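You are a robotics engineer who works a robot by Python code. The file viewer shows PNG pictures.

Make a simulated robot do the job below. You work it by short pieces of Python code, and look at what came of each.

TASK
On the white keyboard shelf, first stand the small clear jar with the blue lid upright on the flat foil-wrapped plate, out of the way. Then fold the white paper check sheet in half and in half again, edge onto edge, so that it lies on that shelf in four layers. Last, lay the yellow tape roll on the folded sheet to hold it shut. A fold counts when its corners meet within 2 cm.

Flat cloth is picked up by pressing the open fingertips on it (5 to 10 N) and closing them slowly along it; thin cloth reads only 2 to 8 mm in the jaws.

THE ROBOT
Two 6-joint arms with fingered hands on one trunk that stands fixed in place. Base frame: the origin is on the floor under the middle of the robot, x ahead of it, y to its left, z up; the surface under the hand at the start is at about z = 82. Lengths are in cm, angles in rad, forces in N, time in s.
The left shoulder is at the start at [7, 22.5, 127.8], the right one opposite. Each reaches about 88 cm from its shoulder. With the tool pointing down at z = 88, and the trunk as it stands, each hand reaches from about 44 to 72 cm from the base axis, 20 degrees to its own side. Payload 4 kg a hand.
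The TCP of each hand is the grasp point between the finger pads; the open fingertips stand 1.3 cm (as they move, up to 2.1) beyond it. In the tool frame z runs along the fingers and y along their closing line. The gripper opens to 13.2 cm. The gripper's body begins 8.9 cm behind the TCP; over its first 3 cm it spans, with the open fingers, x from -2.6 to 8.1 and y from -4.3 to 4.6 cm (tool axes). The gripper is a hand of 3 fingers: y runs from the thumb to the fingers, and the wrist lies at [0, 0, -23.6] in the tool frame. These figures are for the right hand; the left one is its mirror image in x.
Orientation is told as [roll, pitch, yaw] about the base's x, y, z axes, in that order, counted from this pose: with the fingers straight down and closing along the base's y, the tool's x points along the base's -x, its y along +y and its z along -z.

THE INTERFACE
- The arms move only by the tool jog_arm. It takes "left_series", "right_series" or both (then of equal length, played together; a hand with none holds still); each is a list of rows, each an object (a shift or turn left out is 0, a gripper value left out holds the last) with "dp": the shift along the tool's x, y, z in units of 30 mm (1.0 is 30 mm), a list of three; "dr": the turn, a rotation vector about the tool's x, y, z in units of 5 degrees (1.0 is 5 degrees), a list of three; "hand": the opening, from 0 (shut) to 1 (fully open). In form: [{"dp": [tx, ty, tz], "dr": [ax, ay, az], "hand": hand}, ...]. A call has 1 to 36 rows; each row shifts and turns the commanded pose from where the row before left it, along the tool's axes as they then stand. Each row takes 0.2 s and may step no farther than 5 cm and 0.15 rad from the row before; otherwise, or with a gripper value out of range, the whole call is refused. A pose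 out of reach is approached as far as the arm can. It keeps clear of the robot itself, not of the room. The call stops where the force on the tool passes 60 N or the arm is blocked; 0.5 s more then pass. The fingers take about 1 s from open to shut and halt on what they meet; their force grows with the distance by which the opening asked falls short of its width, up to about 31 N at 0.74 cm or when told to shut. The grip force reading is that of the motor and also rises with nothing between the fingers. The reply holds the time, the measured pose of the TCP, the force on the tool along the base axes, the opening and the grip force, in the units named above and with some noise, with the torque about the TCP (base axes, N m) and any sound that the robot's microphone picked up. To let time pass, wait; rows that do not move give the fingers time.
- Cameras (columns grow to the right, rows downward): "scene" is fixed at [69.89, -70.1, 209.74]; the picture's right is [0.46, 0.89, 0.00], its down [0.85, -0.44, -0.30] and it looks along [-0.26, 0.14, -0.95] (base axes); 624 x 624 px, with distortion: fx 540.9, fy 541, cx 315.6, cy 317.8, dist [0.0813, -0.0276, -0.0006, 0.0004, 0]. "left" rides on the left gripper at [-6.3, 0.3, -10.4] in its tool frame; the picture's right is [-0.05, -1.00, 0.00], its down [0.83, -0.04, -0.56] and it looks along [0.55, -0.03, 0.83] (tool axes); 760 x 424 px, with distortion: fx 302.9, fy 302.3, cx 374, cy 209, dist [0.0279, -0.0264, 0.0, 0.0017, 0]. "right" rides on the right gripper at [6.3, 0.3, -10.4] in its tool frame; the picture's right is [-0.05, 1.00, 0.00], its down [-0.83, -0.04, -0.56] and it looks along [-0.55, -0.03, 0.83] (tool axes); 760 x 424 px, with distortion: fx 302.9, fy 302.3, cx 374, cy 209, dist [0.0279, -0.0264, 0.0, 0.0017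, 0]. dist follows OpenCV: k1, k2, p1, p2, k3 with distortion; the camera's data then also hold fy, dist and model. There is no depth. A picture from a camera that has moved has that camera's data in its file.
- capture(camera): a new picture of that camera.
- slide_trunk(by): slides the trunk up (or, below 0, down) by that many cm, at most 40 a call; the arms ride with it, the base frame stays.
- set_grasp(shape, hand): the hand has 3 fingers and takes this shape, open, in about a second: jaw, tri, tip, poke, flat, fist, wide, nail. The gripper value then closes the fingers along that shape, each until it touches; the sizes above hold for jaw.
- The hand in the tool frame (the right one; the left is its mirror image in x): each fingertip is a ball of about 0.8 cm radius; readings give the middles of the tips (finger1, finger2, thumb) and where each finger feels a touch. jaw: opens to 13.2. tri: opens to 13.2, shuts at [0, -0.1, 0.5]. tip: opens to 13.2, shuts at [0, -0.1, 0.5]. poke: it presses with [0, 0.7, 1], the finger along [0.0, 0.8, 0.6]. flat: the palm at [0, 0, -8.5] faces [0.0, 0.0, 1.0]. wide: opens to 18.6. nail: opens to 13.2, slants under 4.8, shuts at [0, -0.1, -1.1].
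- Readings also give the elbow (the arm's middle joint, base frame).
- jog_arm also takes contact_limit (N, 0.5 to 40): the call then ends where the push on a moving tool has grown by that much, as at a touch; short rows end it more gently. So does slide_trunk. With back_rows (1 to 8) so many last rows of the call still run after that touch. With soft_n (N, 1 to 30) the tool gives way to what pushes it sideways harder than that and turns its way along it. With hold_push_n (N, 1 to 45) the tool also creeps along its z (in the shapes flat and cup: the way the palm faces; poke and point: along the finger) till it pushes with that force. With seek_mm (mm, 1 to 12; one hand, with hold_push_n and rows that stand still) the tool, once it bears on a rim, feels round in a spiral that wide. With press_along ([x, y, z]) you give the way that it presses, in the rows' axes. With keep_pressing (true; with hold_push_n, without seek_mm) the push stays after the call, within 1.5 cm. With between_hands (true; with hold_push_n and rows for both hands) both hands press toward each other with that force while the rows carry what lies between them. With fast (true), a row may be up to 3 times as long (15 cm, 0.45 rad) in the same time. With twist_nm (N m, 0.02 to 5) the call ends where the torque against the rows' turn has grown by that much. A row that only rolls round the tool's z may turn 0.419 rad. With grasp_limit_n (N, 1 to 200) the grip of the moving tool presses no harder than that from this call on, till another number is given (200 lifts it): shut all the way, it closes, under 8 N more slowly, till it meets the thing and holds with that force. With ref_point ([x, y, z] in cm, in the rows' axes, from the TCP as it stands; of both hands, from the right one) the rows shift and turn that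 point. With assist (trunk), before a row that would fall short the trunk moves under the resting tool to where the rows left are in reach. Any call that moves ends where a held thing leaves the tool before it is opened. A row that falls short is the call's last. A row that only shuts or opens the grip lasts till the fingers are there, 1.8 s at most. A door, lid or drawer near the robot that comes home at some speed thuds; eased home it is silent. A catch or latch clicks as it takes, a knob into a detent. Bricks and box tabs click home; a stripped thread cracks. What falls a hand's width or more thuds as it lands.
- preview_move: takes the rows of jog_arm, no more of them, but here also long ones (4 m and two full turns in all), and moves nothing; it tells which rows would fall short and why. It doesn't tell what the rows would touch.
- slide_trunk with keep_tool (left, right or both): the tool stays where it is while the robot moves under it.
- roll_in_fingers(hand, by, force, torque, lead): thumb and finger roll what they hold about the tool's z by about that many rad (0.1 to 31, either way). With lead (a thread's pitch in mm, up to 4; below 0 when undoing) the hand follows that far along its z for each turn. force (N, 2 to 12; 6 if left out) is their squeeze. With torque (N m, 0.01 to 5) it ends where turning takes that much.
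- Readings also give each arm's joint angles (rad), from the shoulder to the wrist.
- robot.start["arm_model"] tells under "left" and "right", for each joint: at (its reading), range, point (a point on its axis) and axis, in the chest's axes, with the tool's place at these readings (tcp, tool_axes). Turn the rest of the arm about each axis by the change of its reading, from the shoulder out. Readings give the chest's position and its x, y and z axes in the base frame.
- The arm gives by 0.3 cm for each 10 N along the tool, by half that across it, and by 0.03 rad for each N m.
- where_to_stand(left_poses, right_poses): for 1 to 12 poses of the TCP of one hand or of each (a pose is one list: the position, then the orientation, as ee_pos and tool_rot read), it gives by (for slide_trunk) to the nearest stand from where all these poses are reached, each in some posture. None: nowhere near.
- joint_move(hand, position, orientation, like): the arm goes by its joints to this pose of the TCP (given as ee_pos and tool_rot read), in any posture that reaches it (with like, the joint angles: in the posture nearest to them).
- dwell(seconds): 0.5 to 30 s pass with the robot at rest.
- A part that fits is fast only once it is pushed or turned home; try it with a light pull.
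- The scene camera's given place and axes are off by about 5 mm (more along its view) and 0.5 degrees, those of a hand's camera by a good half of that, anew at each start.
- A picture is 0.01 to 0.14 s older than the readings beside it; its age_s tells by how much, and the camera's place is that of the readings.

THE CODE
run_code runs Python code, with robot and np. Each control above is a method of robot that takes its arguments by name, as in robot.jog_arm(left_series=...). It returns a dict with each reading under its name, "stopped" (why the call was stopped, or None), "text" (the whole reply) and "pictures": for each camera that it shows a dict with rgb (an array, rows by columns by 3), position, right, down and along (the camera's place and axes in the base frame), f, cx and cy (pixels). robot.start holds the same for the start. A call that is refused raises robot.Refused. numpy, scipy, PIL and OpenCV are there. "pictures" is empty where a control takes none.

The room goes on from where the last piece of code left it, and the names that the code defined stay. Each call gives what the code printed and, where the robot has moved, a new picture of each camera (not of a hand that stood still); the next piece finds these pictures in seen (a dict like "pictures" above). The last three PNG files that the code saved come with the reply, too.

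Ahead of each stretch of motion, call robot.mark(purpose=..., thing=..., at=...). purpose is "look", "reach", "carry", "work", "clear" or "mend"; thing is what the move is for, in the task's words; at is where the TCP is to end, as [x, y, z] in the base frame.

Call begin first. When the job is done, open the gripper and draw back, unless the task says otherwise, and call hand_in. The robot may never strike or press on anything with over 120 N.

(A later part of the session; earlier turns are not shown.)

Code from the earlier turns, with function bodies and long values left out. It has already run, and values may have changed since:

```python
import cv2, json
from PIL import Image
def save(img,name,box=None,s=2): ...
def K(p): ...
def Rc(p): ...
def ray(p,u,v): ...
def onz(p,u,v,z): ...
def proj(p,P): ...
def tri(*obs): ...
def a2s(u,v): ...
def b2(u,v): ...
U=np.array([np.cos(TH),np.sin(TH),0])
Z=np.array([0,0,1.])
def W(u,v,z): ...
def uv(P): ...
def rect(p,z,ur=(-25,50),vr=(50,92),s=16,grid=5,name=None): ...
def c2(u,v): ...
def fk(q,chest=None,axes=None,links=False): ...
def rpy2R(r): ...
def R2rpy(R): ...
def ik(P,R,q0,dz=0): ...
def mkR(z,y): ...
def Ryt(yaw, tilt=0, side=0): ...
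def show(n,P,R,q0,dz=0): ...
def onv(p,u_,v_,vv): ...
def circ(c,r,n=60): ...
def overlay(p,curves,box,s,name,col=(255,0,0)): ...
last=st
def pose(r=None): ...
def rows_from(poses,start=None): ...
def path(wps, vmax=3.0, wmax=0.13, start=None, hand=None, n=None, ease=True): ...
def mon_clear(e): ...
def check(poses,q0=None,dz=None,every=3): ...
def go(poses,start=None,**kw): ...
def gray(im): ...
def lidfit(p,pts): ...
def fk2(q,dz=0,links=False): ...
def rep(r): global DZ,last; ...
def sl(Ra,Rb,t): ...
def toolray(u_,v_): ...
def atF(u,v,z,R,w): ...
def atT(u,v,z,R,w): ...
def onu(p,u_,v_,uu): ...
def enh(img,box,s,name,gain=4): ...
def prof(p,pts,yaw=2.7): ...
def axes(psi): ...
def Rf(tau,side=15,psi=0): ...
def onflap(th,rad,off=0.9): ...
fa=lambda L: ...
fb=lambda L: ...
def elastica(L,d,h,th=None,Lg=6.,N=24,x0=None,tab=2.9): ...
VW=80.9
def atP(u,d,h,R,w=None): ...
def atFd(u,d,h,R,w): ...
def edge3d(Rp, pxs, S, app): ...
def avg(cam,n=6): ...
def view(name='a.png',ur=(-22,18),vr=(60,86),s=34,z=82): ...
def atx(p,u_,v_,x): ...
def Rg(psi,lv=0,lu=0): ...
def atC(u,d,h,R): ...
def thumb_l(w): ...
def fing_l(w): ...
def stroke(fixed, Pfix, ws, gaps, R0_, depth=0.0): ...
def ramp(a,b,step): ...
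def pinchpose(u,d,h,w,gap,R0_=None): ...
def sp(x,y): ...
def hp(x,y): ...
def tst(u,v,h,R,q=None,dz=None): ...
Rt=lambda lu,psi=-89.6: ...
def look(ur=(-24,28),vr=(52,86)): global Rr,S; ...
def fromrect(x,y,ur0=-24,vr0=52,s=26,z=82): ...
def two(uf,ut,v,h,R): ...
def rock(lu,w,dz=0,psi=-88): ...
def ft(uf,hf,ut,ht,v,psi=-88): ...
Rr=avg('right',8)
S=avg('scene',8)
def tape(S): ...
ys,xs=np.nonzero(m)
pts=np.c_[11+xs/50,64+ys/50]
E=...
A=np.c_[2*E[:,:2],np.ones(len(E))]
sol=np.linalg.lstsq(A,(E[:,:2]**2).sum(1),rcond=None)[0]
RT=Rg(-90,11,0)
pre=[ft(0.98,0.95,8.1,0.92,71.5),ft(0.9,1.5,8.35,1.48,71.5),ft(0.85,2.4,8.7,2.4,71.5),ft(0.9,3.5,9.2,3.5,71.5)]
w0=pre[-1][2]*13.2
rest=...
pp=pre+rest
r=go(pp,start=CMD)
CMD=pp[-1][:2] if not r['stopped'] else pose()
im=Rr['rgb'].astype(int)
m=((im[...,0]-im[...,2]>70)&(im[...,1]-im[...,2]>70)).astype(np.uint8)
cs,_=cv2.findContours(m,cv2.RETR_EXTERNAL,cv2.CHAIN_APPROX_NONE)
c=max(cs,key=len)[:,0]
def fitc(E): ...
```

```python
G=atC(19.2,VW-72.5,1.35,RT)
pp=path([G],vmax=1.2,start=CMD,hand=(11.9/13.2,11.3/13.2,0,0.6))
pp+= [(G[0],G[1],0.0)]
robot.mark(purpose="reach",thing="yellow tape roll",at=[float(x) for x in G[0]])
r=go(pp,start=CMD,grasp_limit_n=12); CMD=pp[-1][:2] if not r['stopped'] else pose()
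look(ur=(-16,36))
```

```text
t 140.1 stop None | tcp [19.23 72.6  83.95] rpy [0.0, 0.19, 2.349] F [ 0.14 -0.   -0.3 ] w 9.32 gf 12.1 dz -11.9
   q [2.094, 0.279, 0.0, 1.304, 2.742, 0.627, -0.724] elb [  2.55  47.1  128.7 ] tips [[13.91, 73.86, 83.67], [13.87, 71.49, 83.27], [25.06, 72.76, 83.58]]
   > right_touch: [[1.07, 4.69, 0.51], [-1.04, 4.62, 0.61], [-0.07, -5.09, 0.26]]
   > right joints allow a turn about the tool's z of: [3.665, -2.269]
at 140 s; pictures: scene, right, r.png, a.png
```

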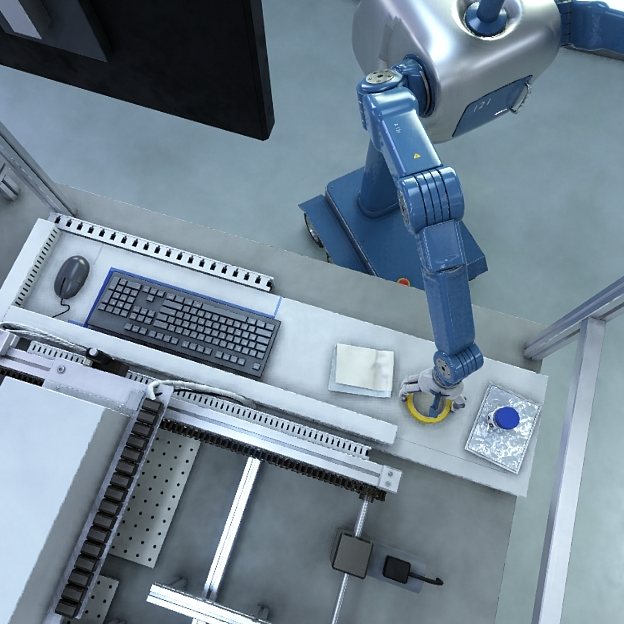

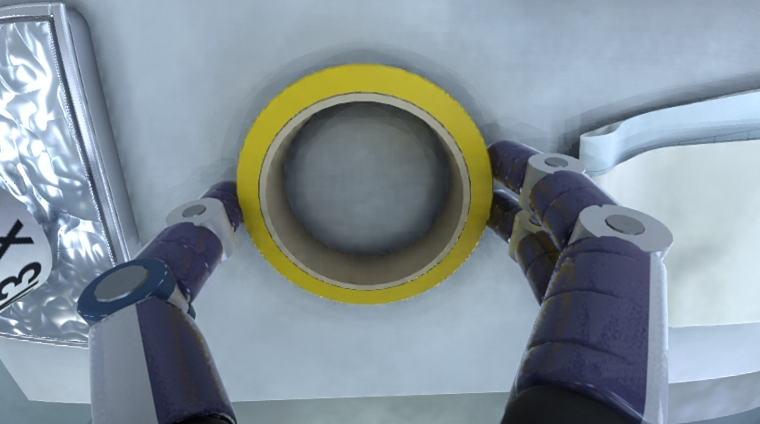

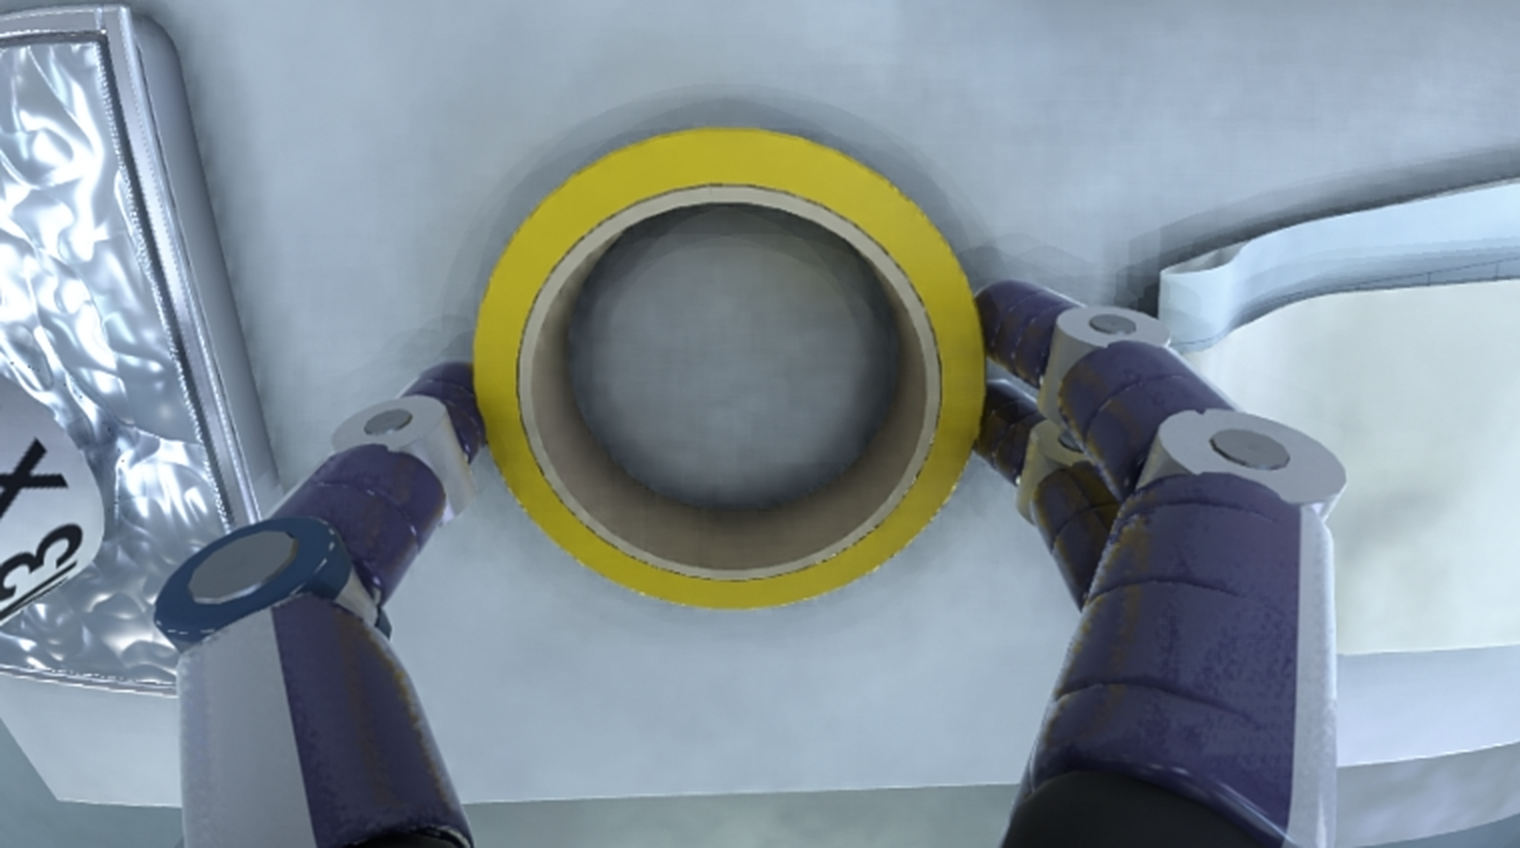

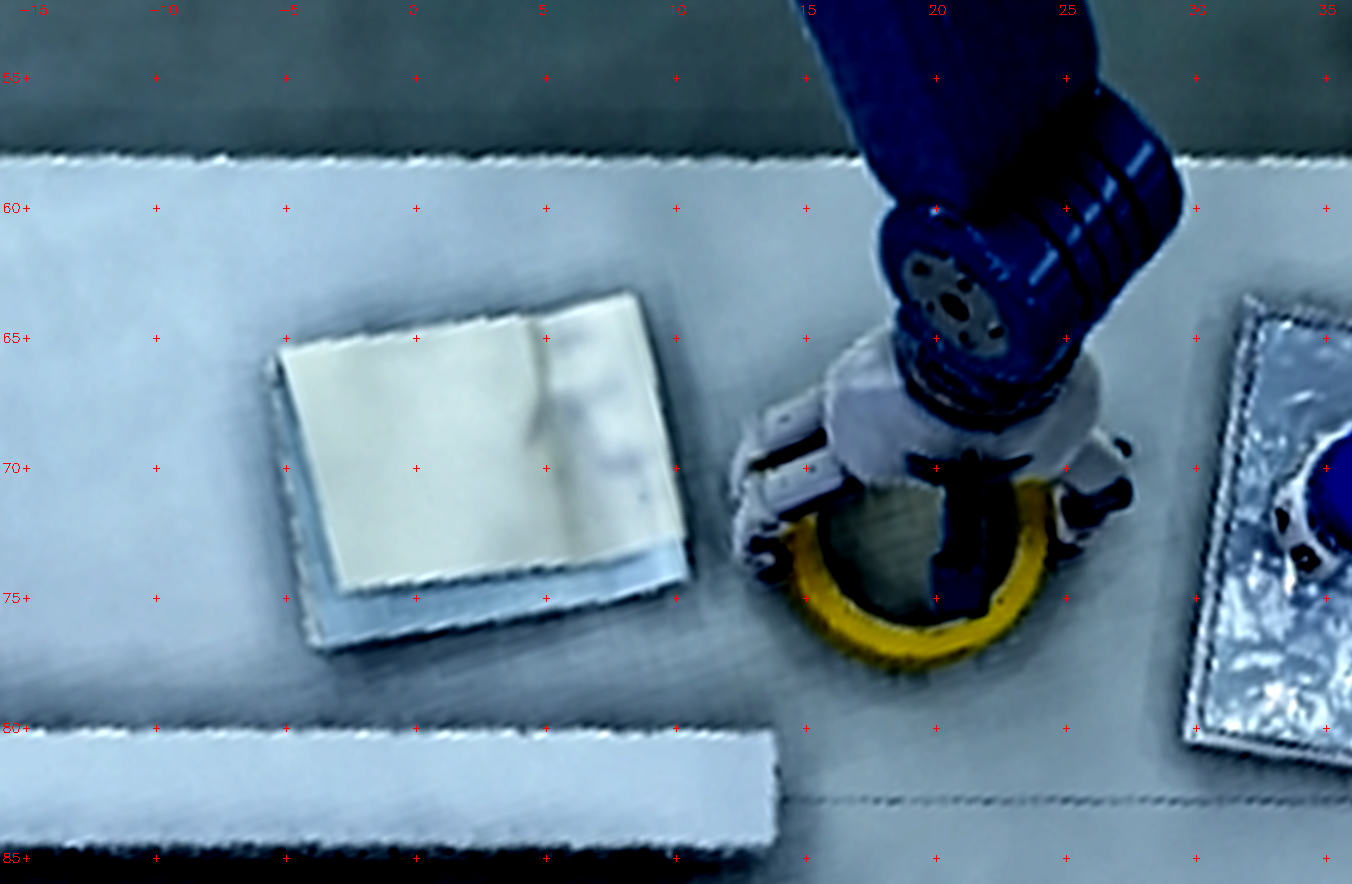

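```python
h0=1.35
wps=[atC(18.6,VW-72.5,h0+2.6,RT),atC(13.0,VW-71.8,h0+5.4,RT),atC(5.0,VW-70.7,h0+6.0,RT),atC(2.2,VW-70.3,h0+4.3,RT),atC(1.65,VW-70.3,h0+1.1,RT)]
pp=path(wps,vmax=1.8,start=CMD)
check(pp,None,None,3)
for p in pp: print(uv(p[0]),end=' ')
robot.mark(purpose="carry",thing="yellow tape roll",at=[float(x) for x in atC(1.55,VW-70.3,h0+0.2,RT)[0]])
r=go(pp,start=CMD); CMD=pp[-1][:2] if not r['stopped'] else pose()
look(ur=(-16,36))
```

```text
0 [19.16 72.41 84.45] e0.00 [ 2.1   0.28  1.31  2.74  0.63 -0.73] elb [  4.  49. 128.] wr [ 19.  68. 108.] mon 28.8
3 [16.74 72.22 88.06] e0.00 [ 2.23  0.34  1.41  2.65  0.65 -0.7 ] elb [  1.  49. 132.] wr [ 17.  68. 111.] mon 25.0
6 [11.9  71.57 89.44] e0.00 [ 2.36  0.48  1.57  2.44  0.65 -0.62] elb [ -4.  49. 133.] wr [ 12.  67. 113.] mon 19.2
9 [ 6.86 70.87 89.85] e0.00 [ 2.48  0.67  1.69  2.17  0.69 -0.51] elb [-11.  49. 134.] wr [  7.  66. 113.] mon 12.8
12 [ 2.29 70.22 88.36] e0.00 [ 2.57  0.89  1.77  1.9   0.77 -0.42] elb [-17.  50. 131.] wr [  2.  66. 112.] mon 7.7
15 [ 1.65 70.21 84.99] e0.00 [ 2.48  0.9   1.76  1.85  0.69 -0.39] elb [-17.  51. 130.] wr [  2.  66. 108.] mon 9.2
rows 16 max err 0.00 max joint step 0.10 monitor 7.7
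[19.16 72.41 84.45] [18.93 72.41 85.62] [18.13 72.39 87.1 ] [16.74 72.22 88.06] [15.19 72.01 88.73] [13.57 71.79 89.19] [11.9  71.57 89.44] [10.22 71.34 89.62] [ 8.54 71.11 89.76] [ 6.86 70.87 89.85] [ 5.17 70.64 89.89] [ 3.56 70.4  89.45] [ 2.29 70.22 88.36] [ 1.8  70.21 86.74] [ 1.66 70.21 85.55] [ 1.65 70.21 84.99] t 143.8 stop None | tcp [ 1.79 70.02 85.25] rpy [0.004, 0.193, 2.352] F [ 0.42 -0.28  0.3 ] w 9.05 gf 12.3 dz -11.9
   q [2.491, 0.895, 0.0, 1.768, 1.847, 0.703, -0.377] elb [-18.52  48.97 130.55] tips [[-3.53, 71.3, 84.99], [-3.57, 68.93, 84.58], [7.52, 70.07, 84.87]]
   > right_touch: [[1.09, 4.66, 0.41], [-1.09, 4.7, 0.5], [-0.14, -5.08, 0.12]]
   > right joints allow a turn about the tool's z of: [3.316, -2.443]
at 144 s; pictures: scene, right, r.png, a.png
```

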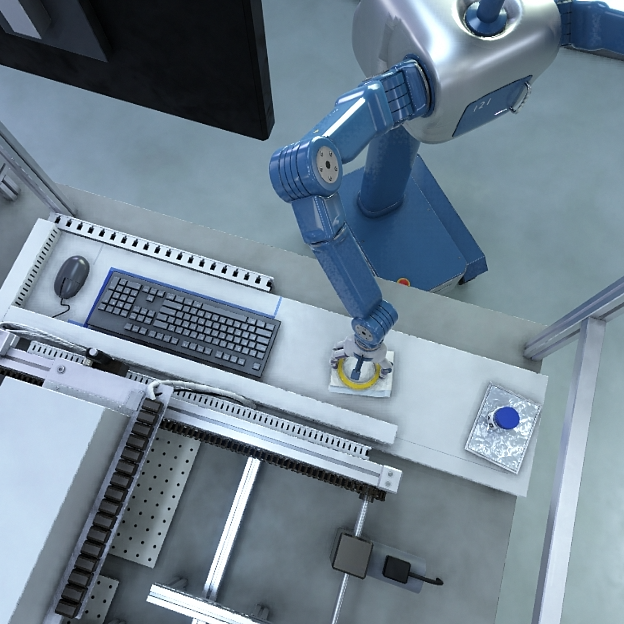

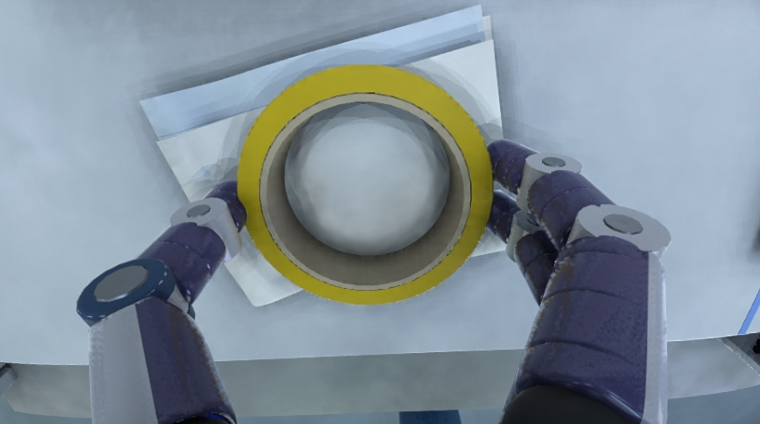

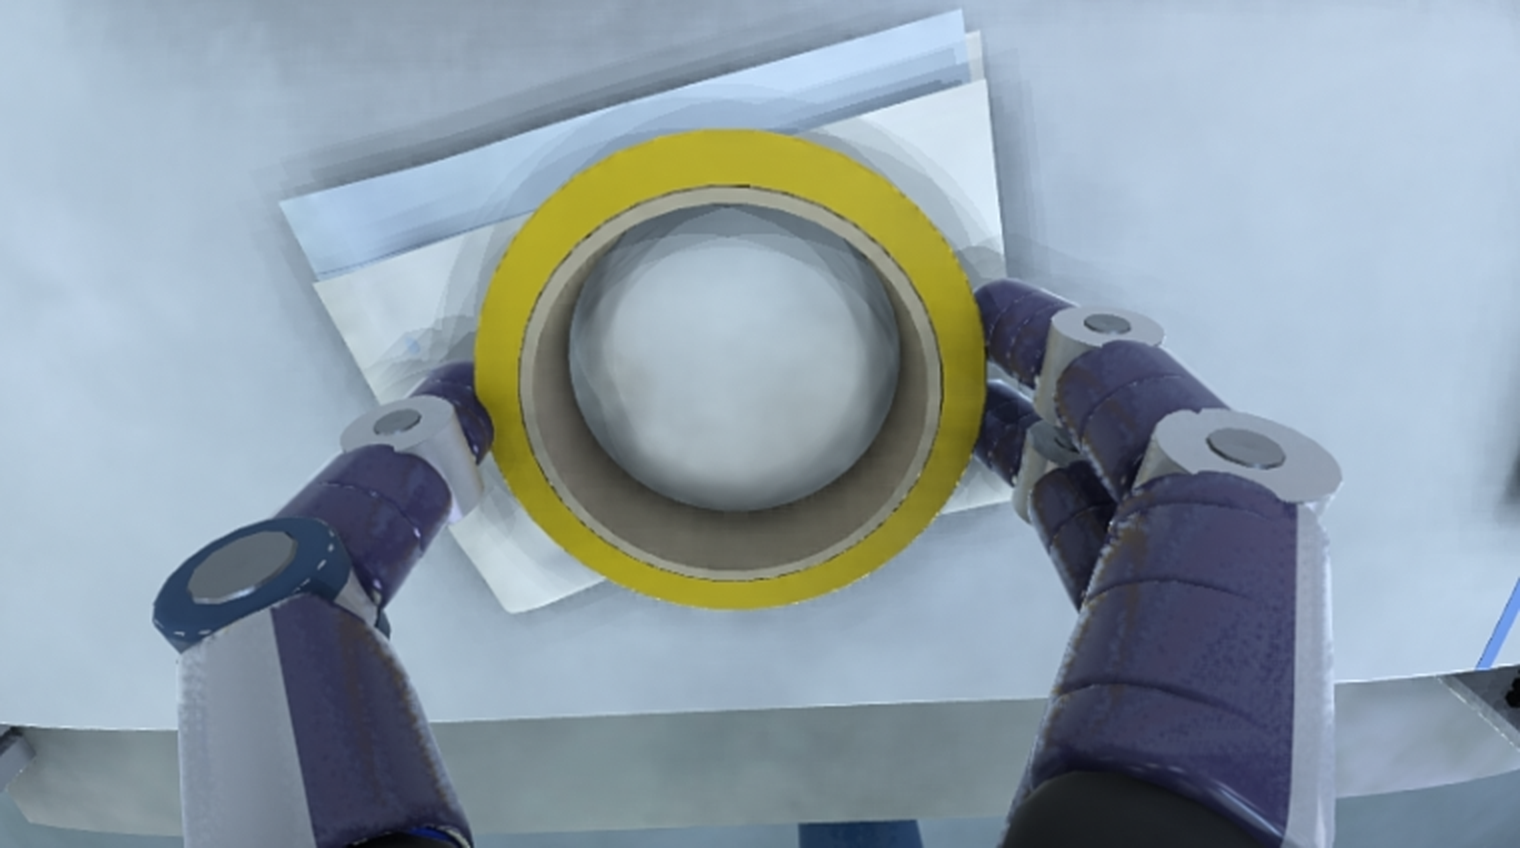

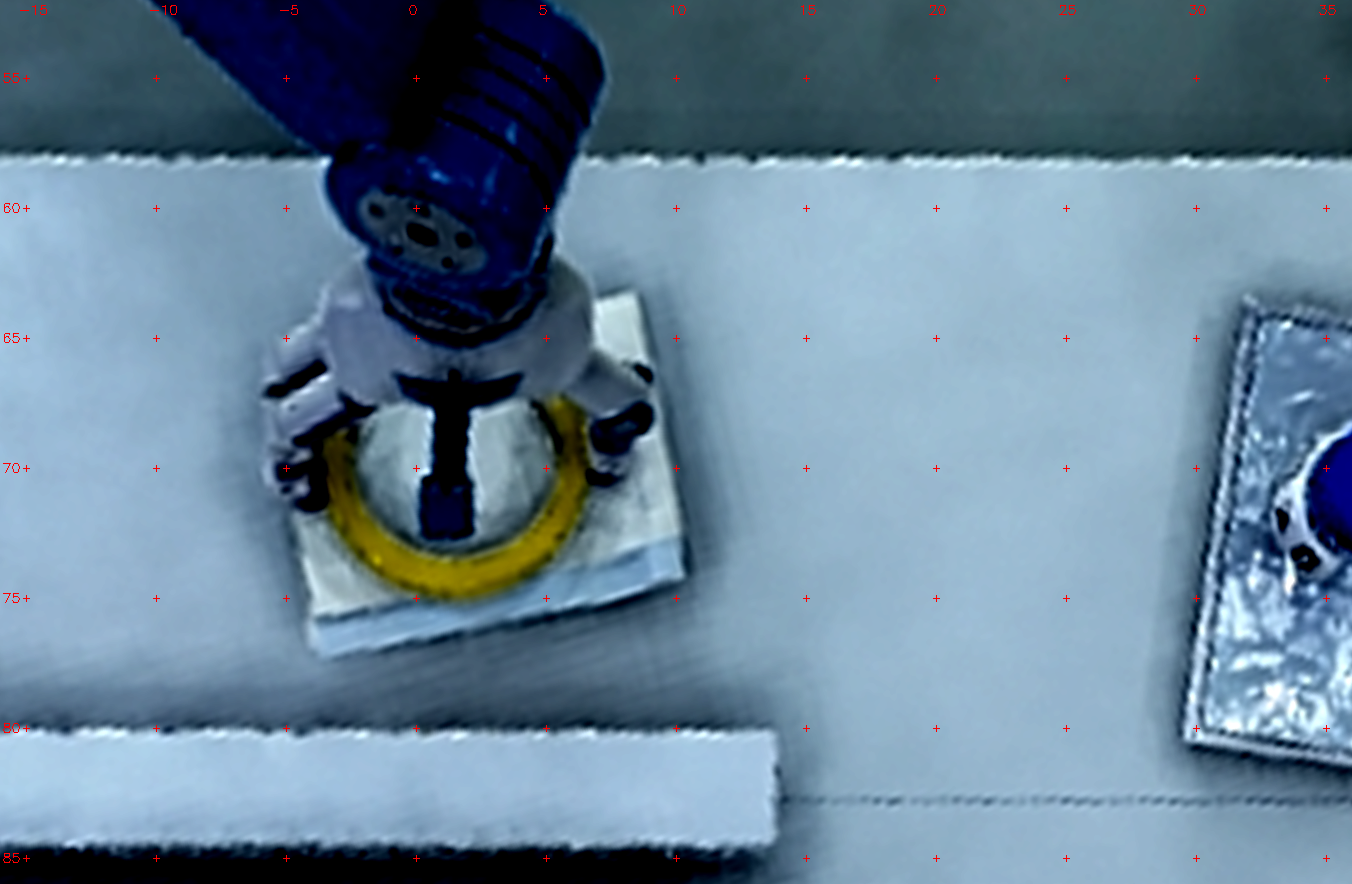

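```python
pp=[(CMD[0]-Z*d,CMD[1]) for d in (0.3,0.6,0.8,0.95,1.1,1.22,1.34,1.45)]
robot.mark(purpose="carry",thing="yellow tape roll",at=[float(x) for x in CMD[0]-Z*1.05])
r=go(pp,start=CMD,contact_limit=5); CMD=pp[-1][:2] if not r['stopped'] else pose()
look(ur=(-16,36))
```

```text
t 146.1 stop stopped in row 8 (right hand): the force on the tool changed by as much as was asked; the commanded pose now lies on the row's line, as far along as the tool got | tcp [ 1.72 70.11 84.11] rpy [0.003, 0.193, 2.352] F [ 0.49 -0.21  1.5 ] w 9.01 gf 11.7 dz -11.9
   q [2.454, 0.881, 0.0, 1.758, 1.852, 0.668, -0.372] elb [-17.72  49.24 129.92] tips [[-3.6, 71.38, 83.85], [-3.64, 69.02, 83.44], [7.45, 70.16, 83.74]]
   > right_touch: [[1.05, 4.62, 0.49], [-1.09, 4.8, 0.47], [-0.12, -5.18, 0.16]]
   > right joints allow a turn about the tool's z of: [3.316, -2.443]
   > stopped in row 8 (right hand): the force on the tool changed by as much as was asked; the commanded pose now lies on the row's line, as far along as the tool got
at 146 s; pictures: scene, right, r.png, a.png
```

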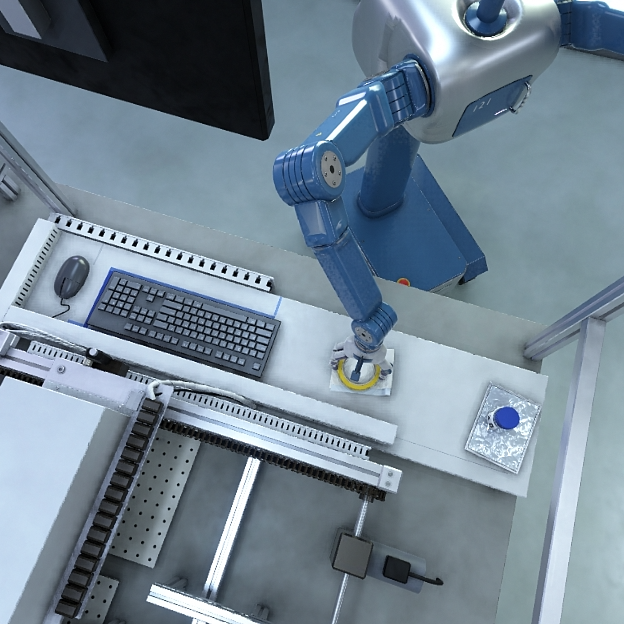

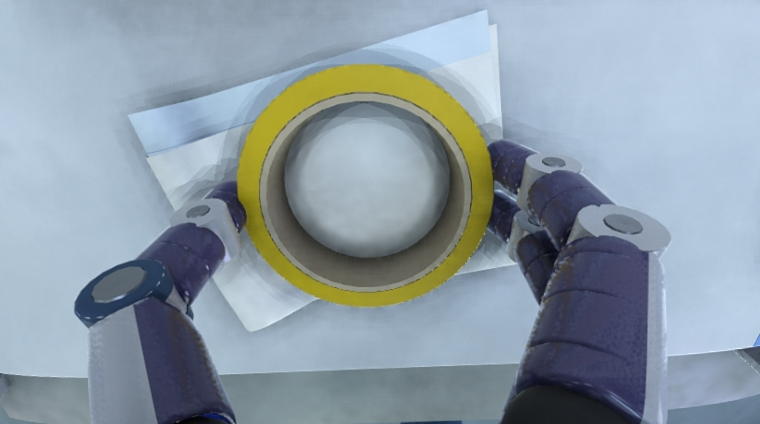

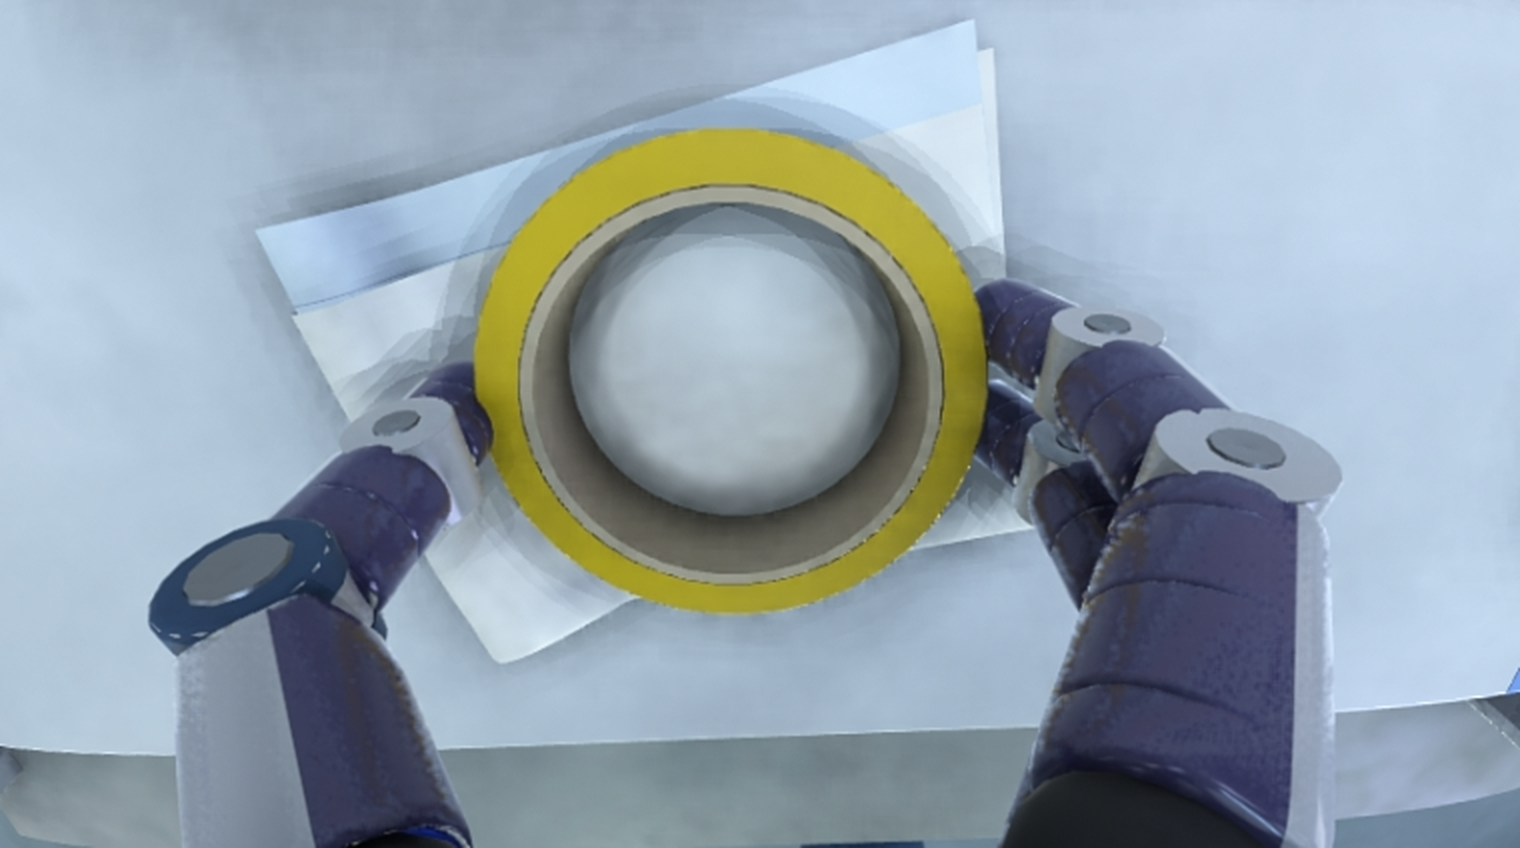

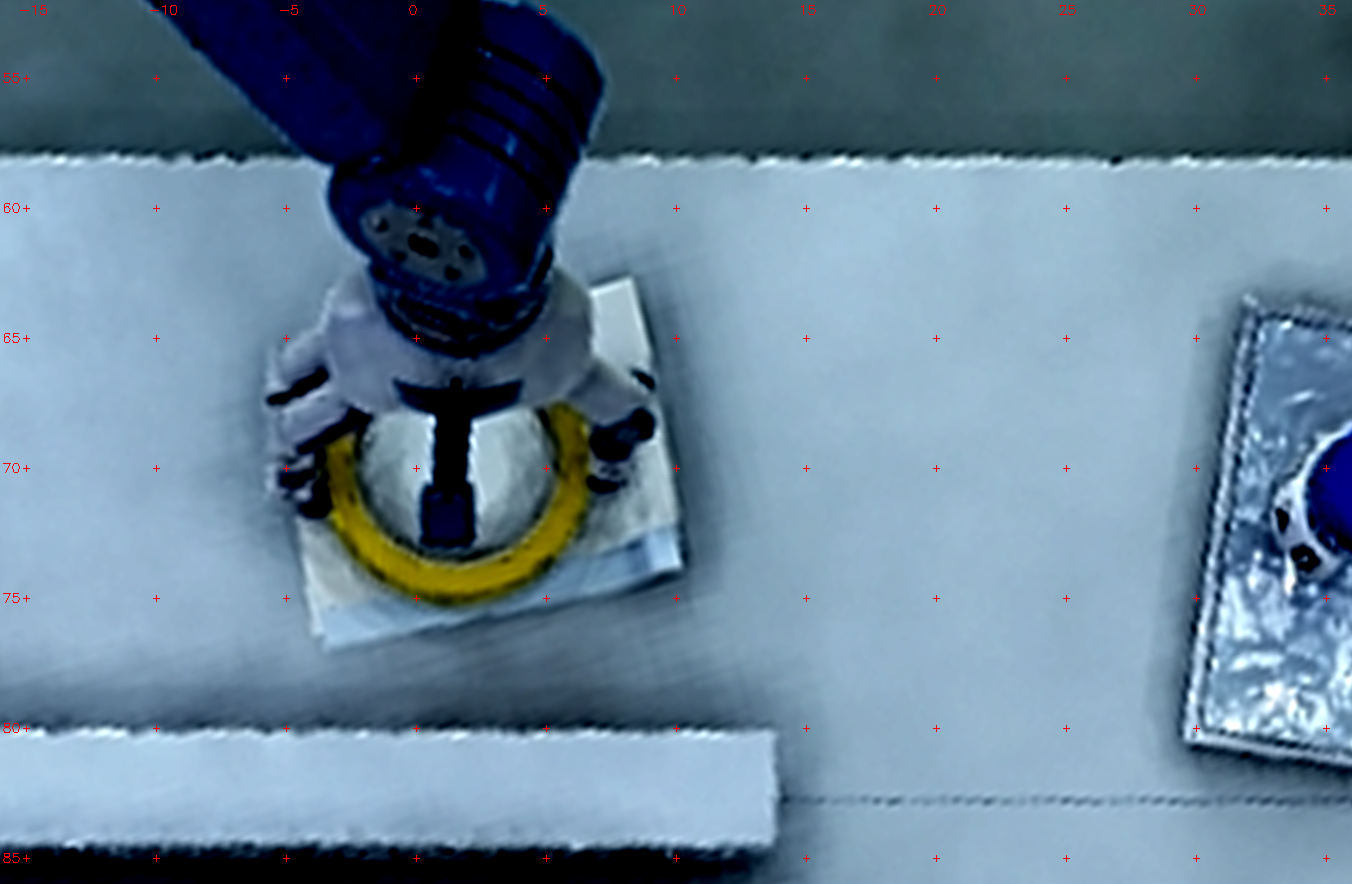

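```python
Rr0=Rr
P0,R0c=CMD
pp=[(P0,R0c,10.3/13.2),(P0,R0c,11.1/13.2),(P0+Z*0.2,R0c,11.4/13.2),(P0+Z*0.9,R0c,11.7/13.2),(P0+Z*2.0,R0c,12.0/13.2),(P0+Z*3.4,R0c,12.4/13.2),(P0+Z*4.8+U*0.2,R0c,12.8/13.2),(P0+Z*5.8+U*0.5,R0c,1.0),(P0+Z*6.2+U*0.7,R0c,1.0)]
check(pp,None,None,4)
robot.mark(purpose="clear",thing="yellow tape roll",at=[float(x) for x in pp[-1][0]])
r=go(pp,start=CMD); CMD=pp[-1][:2] if not r['stopped'] else pose()
look(ur=(-16,36))
```

```text
0 [ 1.72 70.11 84.11] e0.00 [ 2.45  0.88  1.76  1.85  0.67 -0.36] elb [-16.  51. 129.] wr [  2.  66. 107.] mon 9.8
4 [ 1.72 70.11 86.11] e0.00 [ 2.52  0.9   1.77  1.85  0.73 -0.38] elb [-17.  50. 130.] wr [  2.  66. 109.] mon 8.6
8 [ 2.42 70.11 90.31] e0.00 [ 2.62  0.89  1.78  1.91  0.82 -0.42] elb [-18.  49. 132.] wr [  3.  66. 114.] mon 6.9
rows 9 max err 0.00 max joint step 0.04 monitor 6.9
t 149.3 stop None | tcp [ 2.29 70.   90.17] rpy [0.004, 0.195, 2.354] F [-0.57 -0.71  0.3 ] w 12.97 gf 0.0 dz -11.9
   q [2.625, 0.892, 0.0, 1.785, 1.902, 0.82, -0.424] elb [-19.64  47.46 131.99] tips [[-5.07, 71.2, 89.95], [-5.15, 68.85, 89.46], [9.75, 70.12, 89.74]]
   > right joints allow a turn about the tool's z of: [3.491, -2.443]
at 149 s; pictures: scene, right, r.png, a.png
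```

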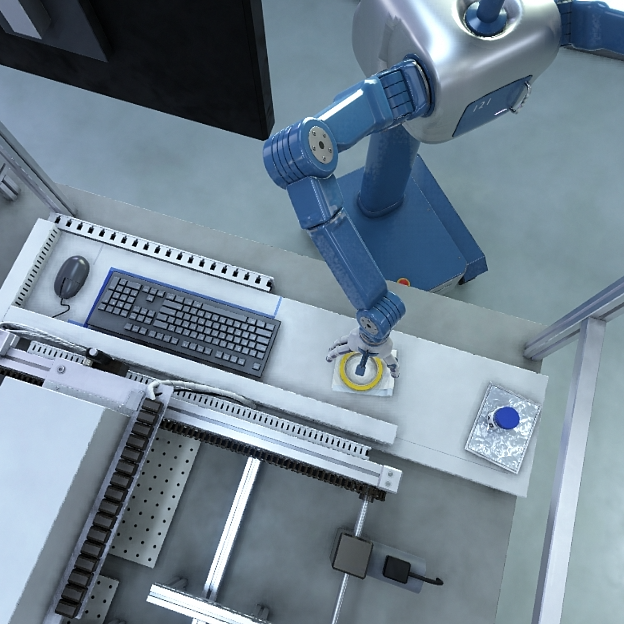

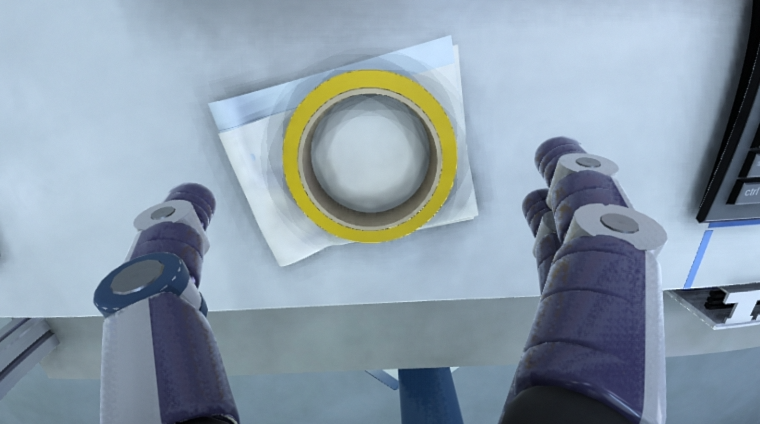

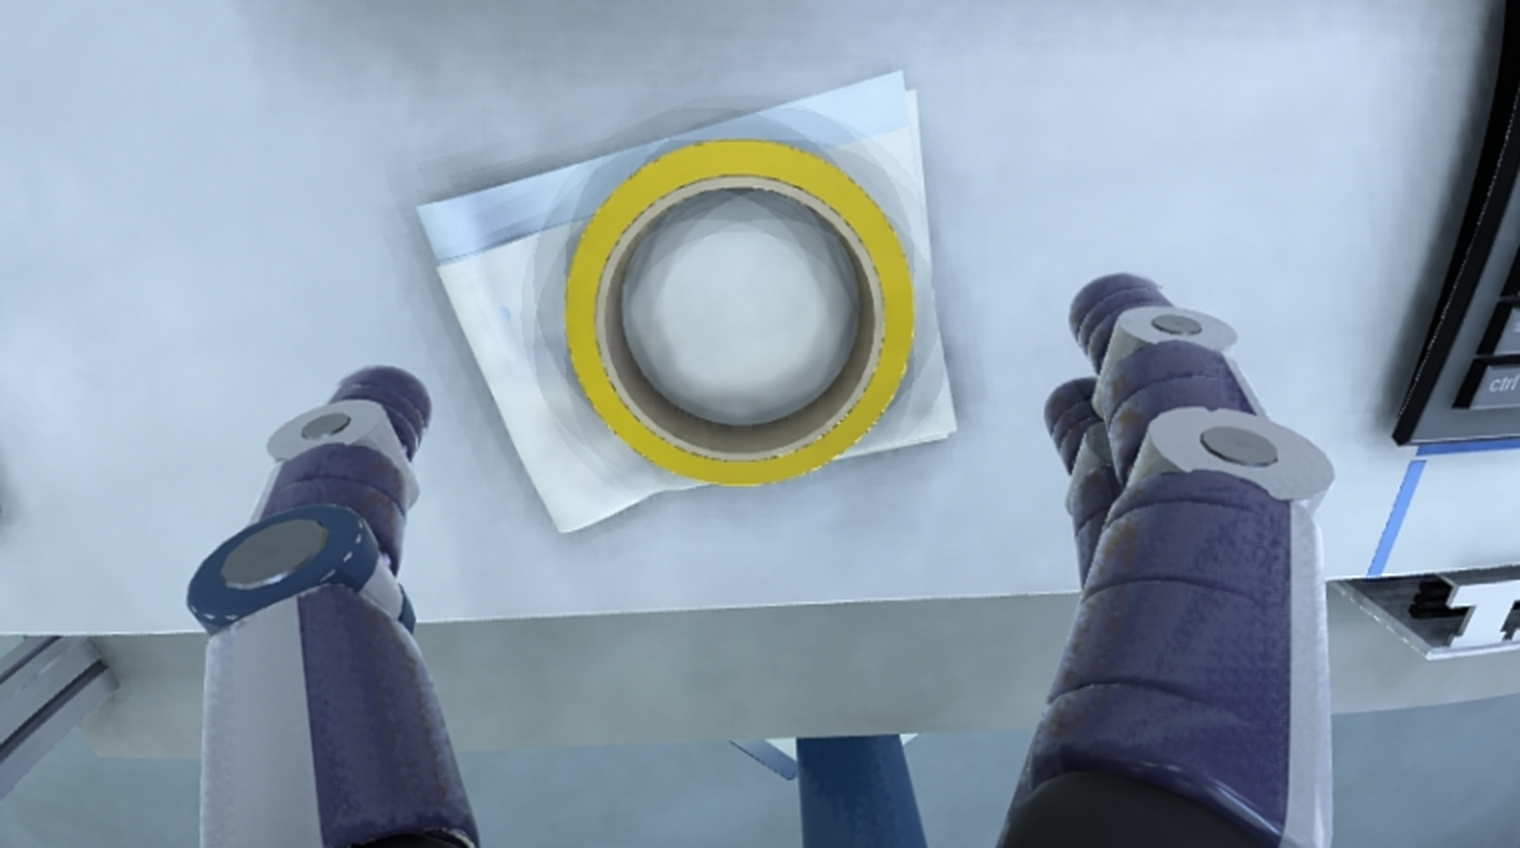

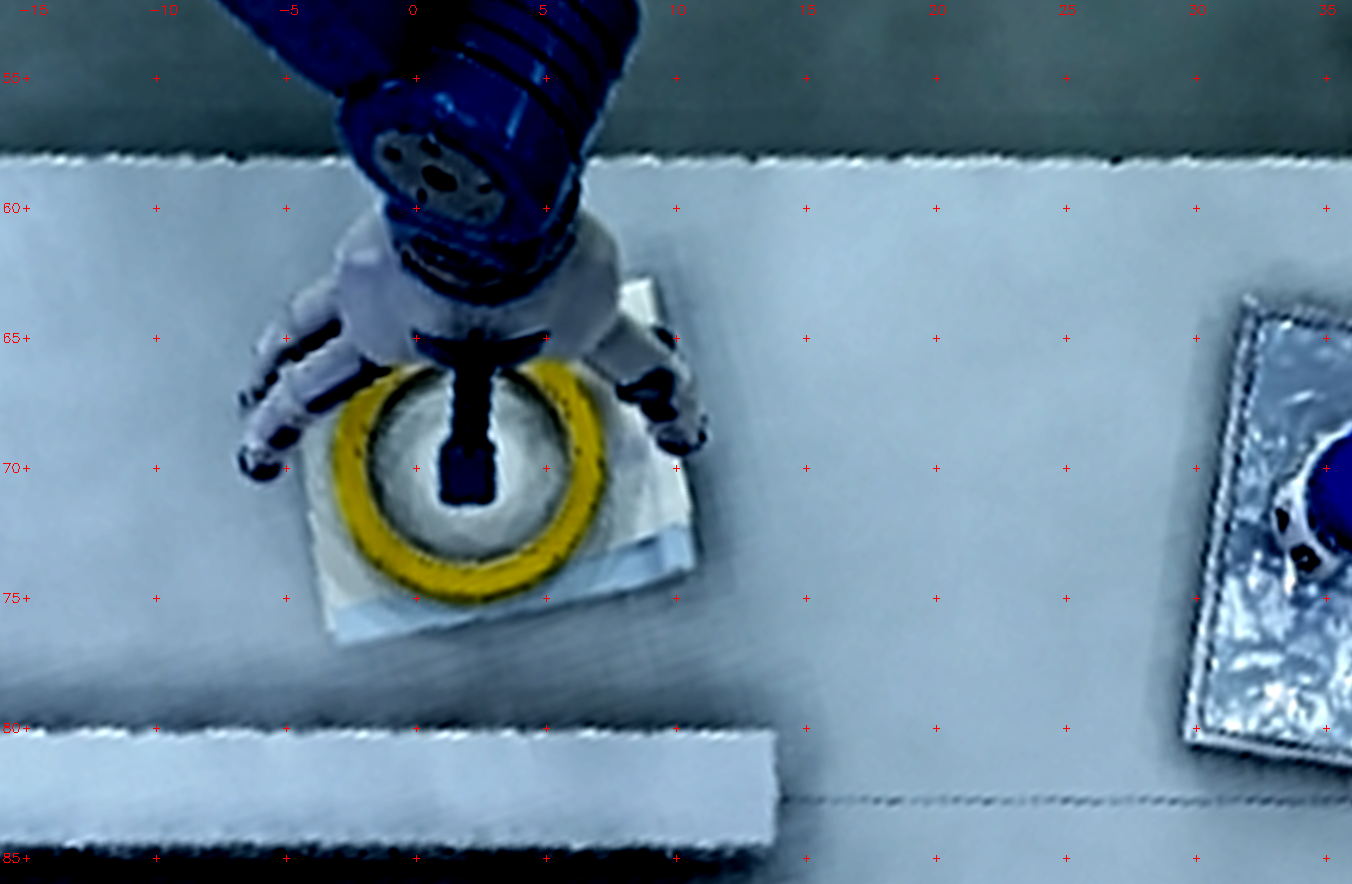

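```python
Rr=avg('right',12);S=avg('scene',12);Rr1=Rr
def crop(p,box,s,name,lo=150,g=3):
    im=p['rgb'][box[1]:box[3],box[0]:box[2]].astype(float)
    im=cv2.resize(np.clip((im-lo)*g,0,255).astype(np.uint8),None,fx=s,fy=s,interpolation=cv2.INTER_CUBIC)
    if name: Image.fromarray(im).save(name)
    return im
a=crop(Rr,(420,25,480,85),12,None,160,3.2);b=crop(Rr,(435,180,495,240),12,None,160,3.2)
Image.fromarray(np.hstack([a,b])).save('r.png')
im=rect(Rr,82.3,ur=(-9,13),vr=(60,79),s=56,grid=1);Image.fromarray(np.clip((im.astype(float)-140)*2.6,0,255).astype(np.uint8)).save('b.png')
im=rect(S,82,ur=(-9,13),vr=(60,79),s=56,grid=1);Image.fromarray(np.clip((im.astype(float)-120)*2.2,0,255).astype(np.uint8)).save('a.png')
print(uv(Rr['position']))
```

```text
[  2.09  74.26 101.61]
at 149 s; pictures: r.png, b.png, a.png
```

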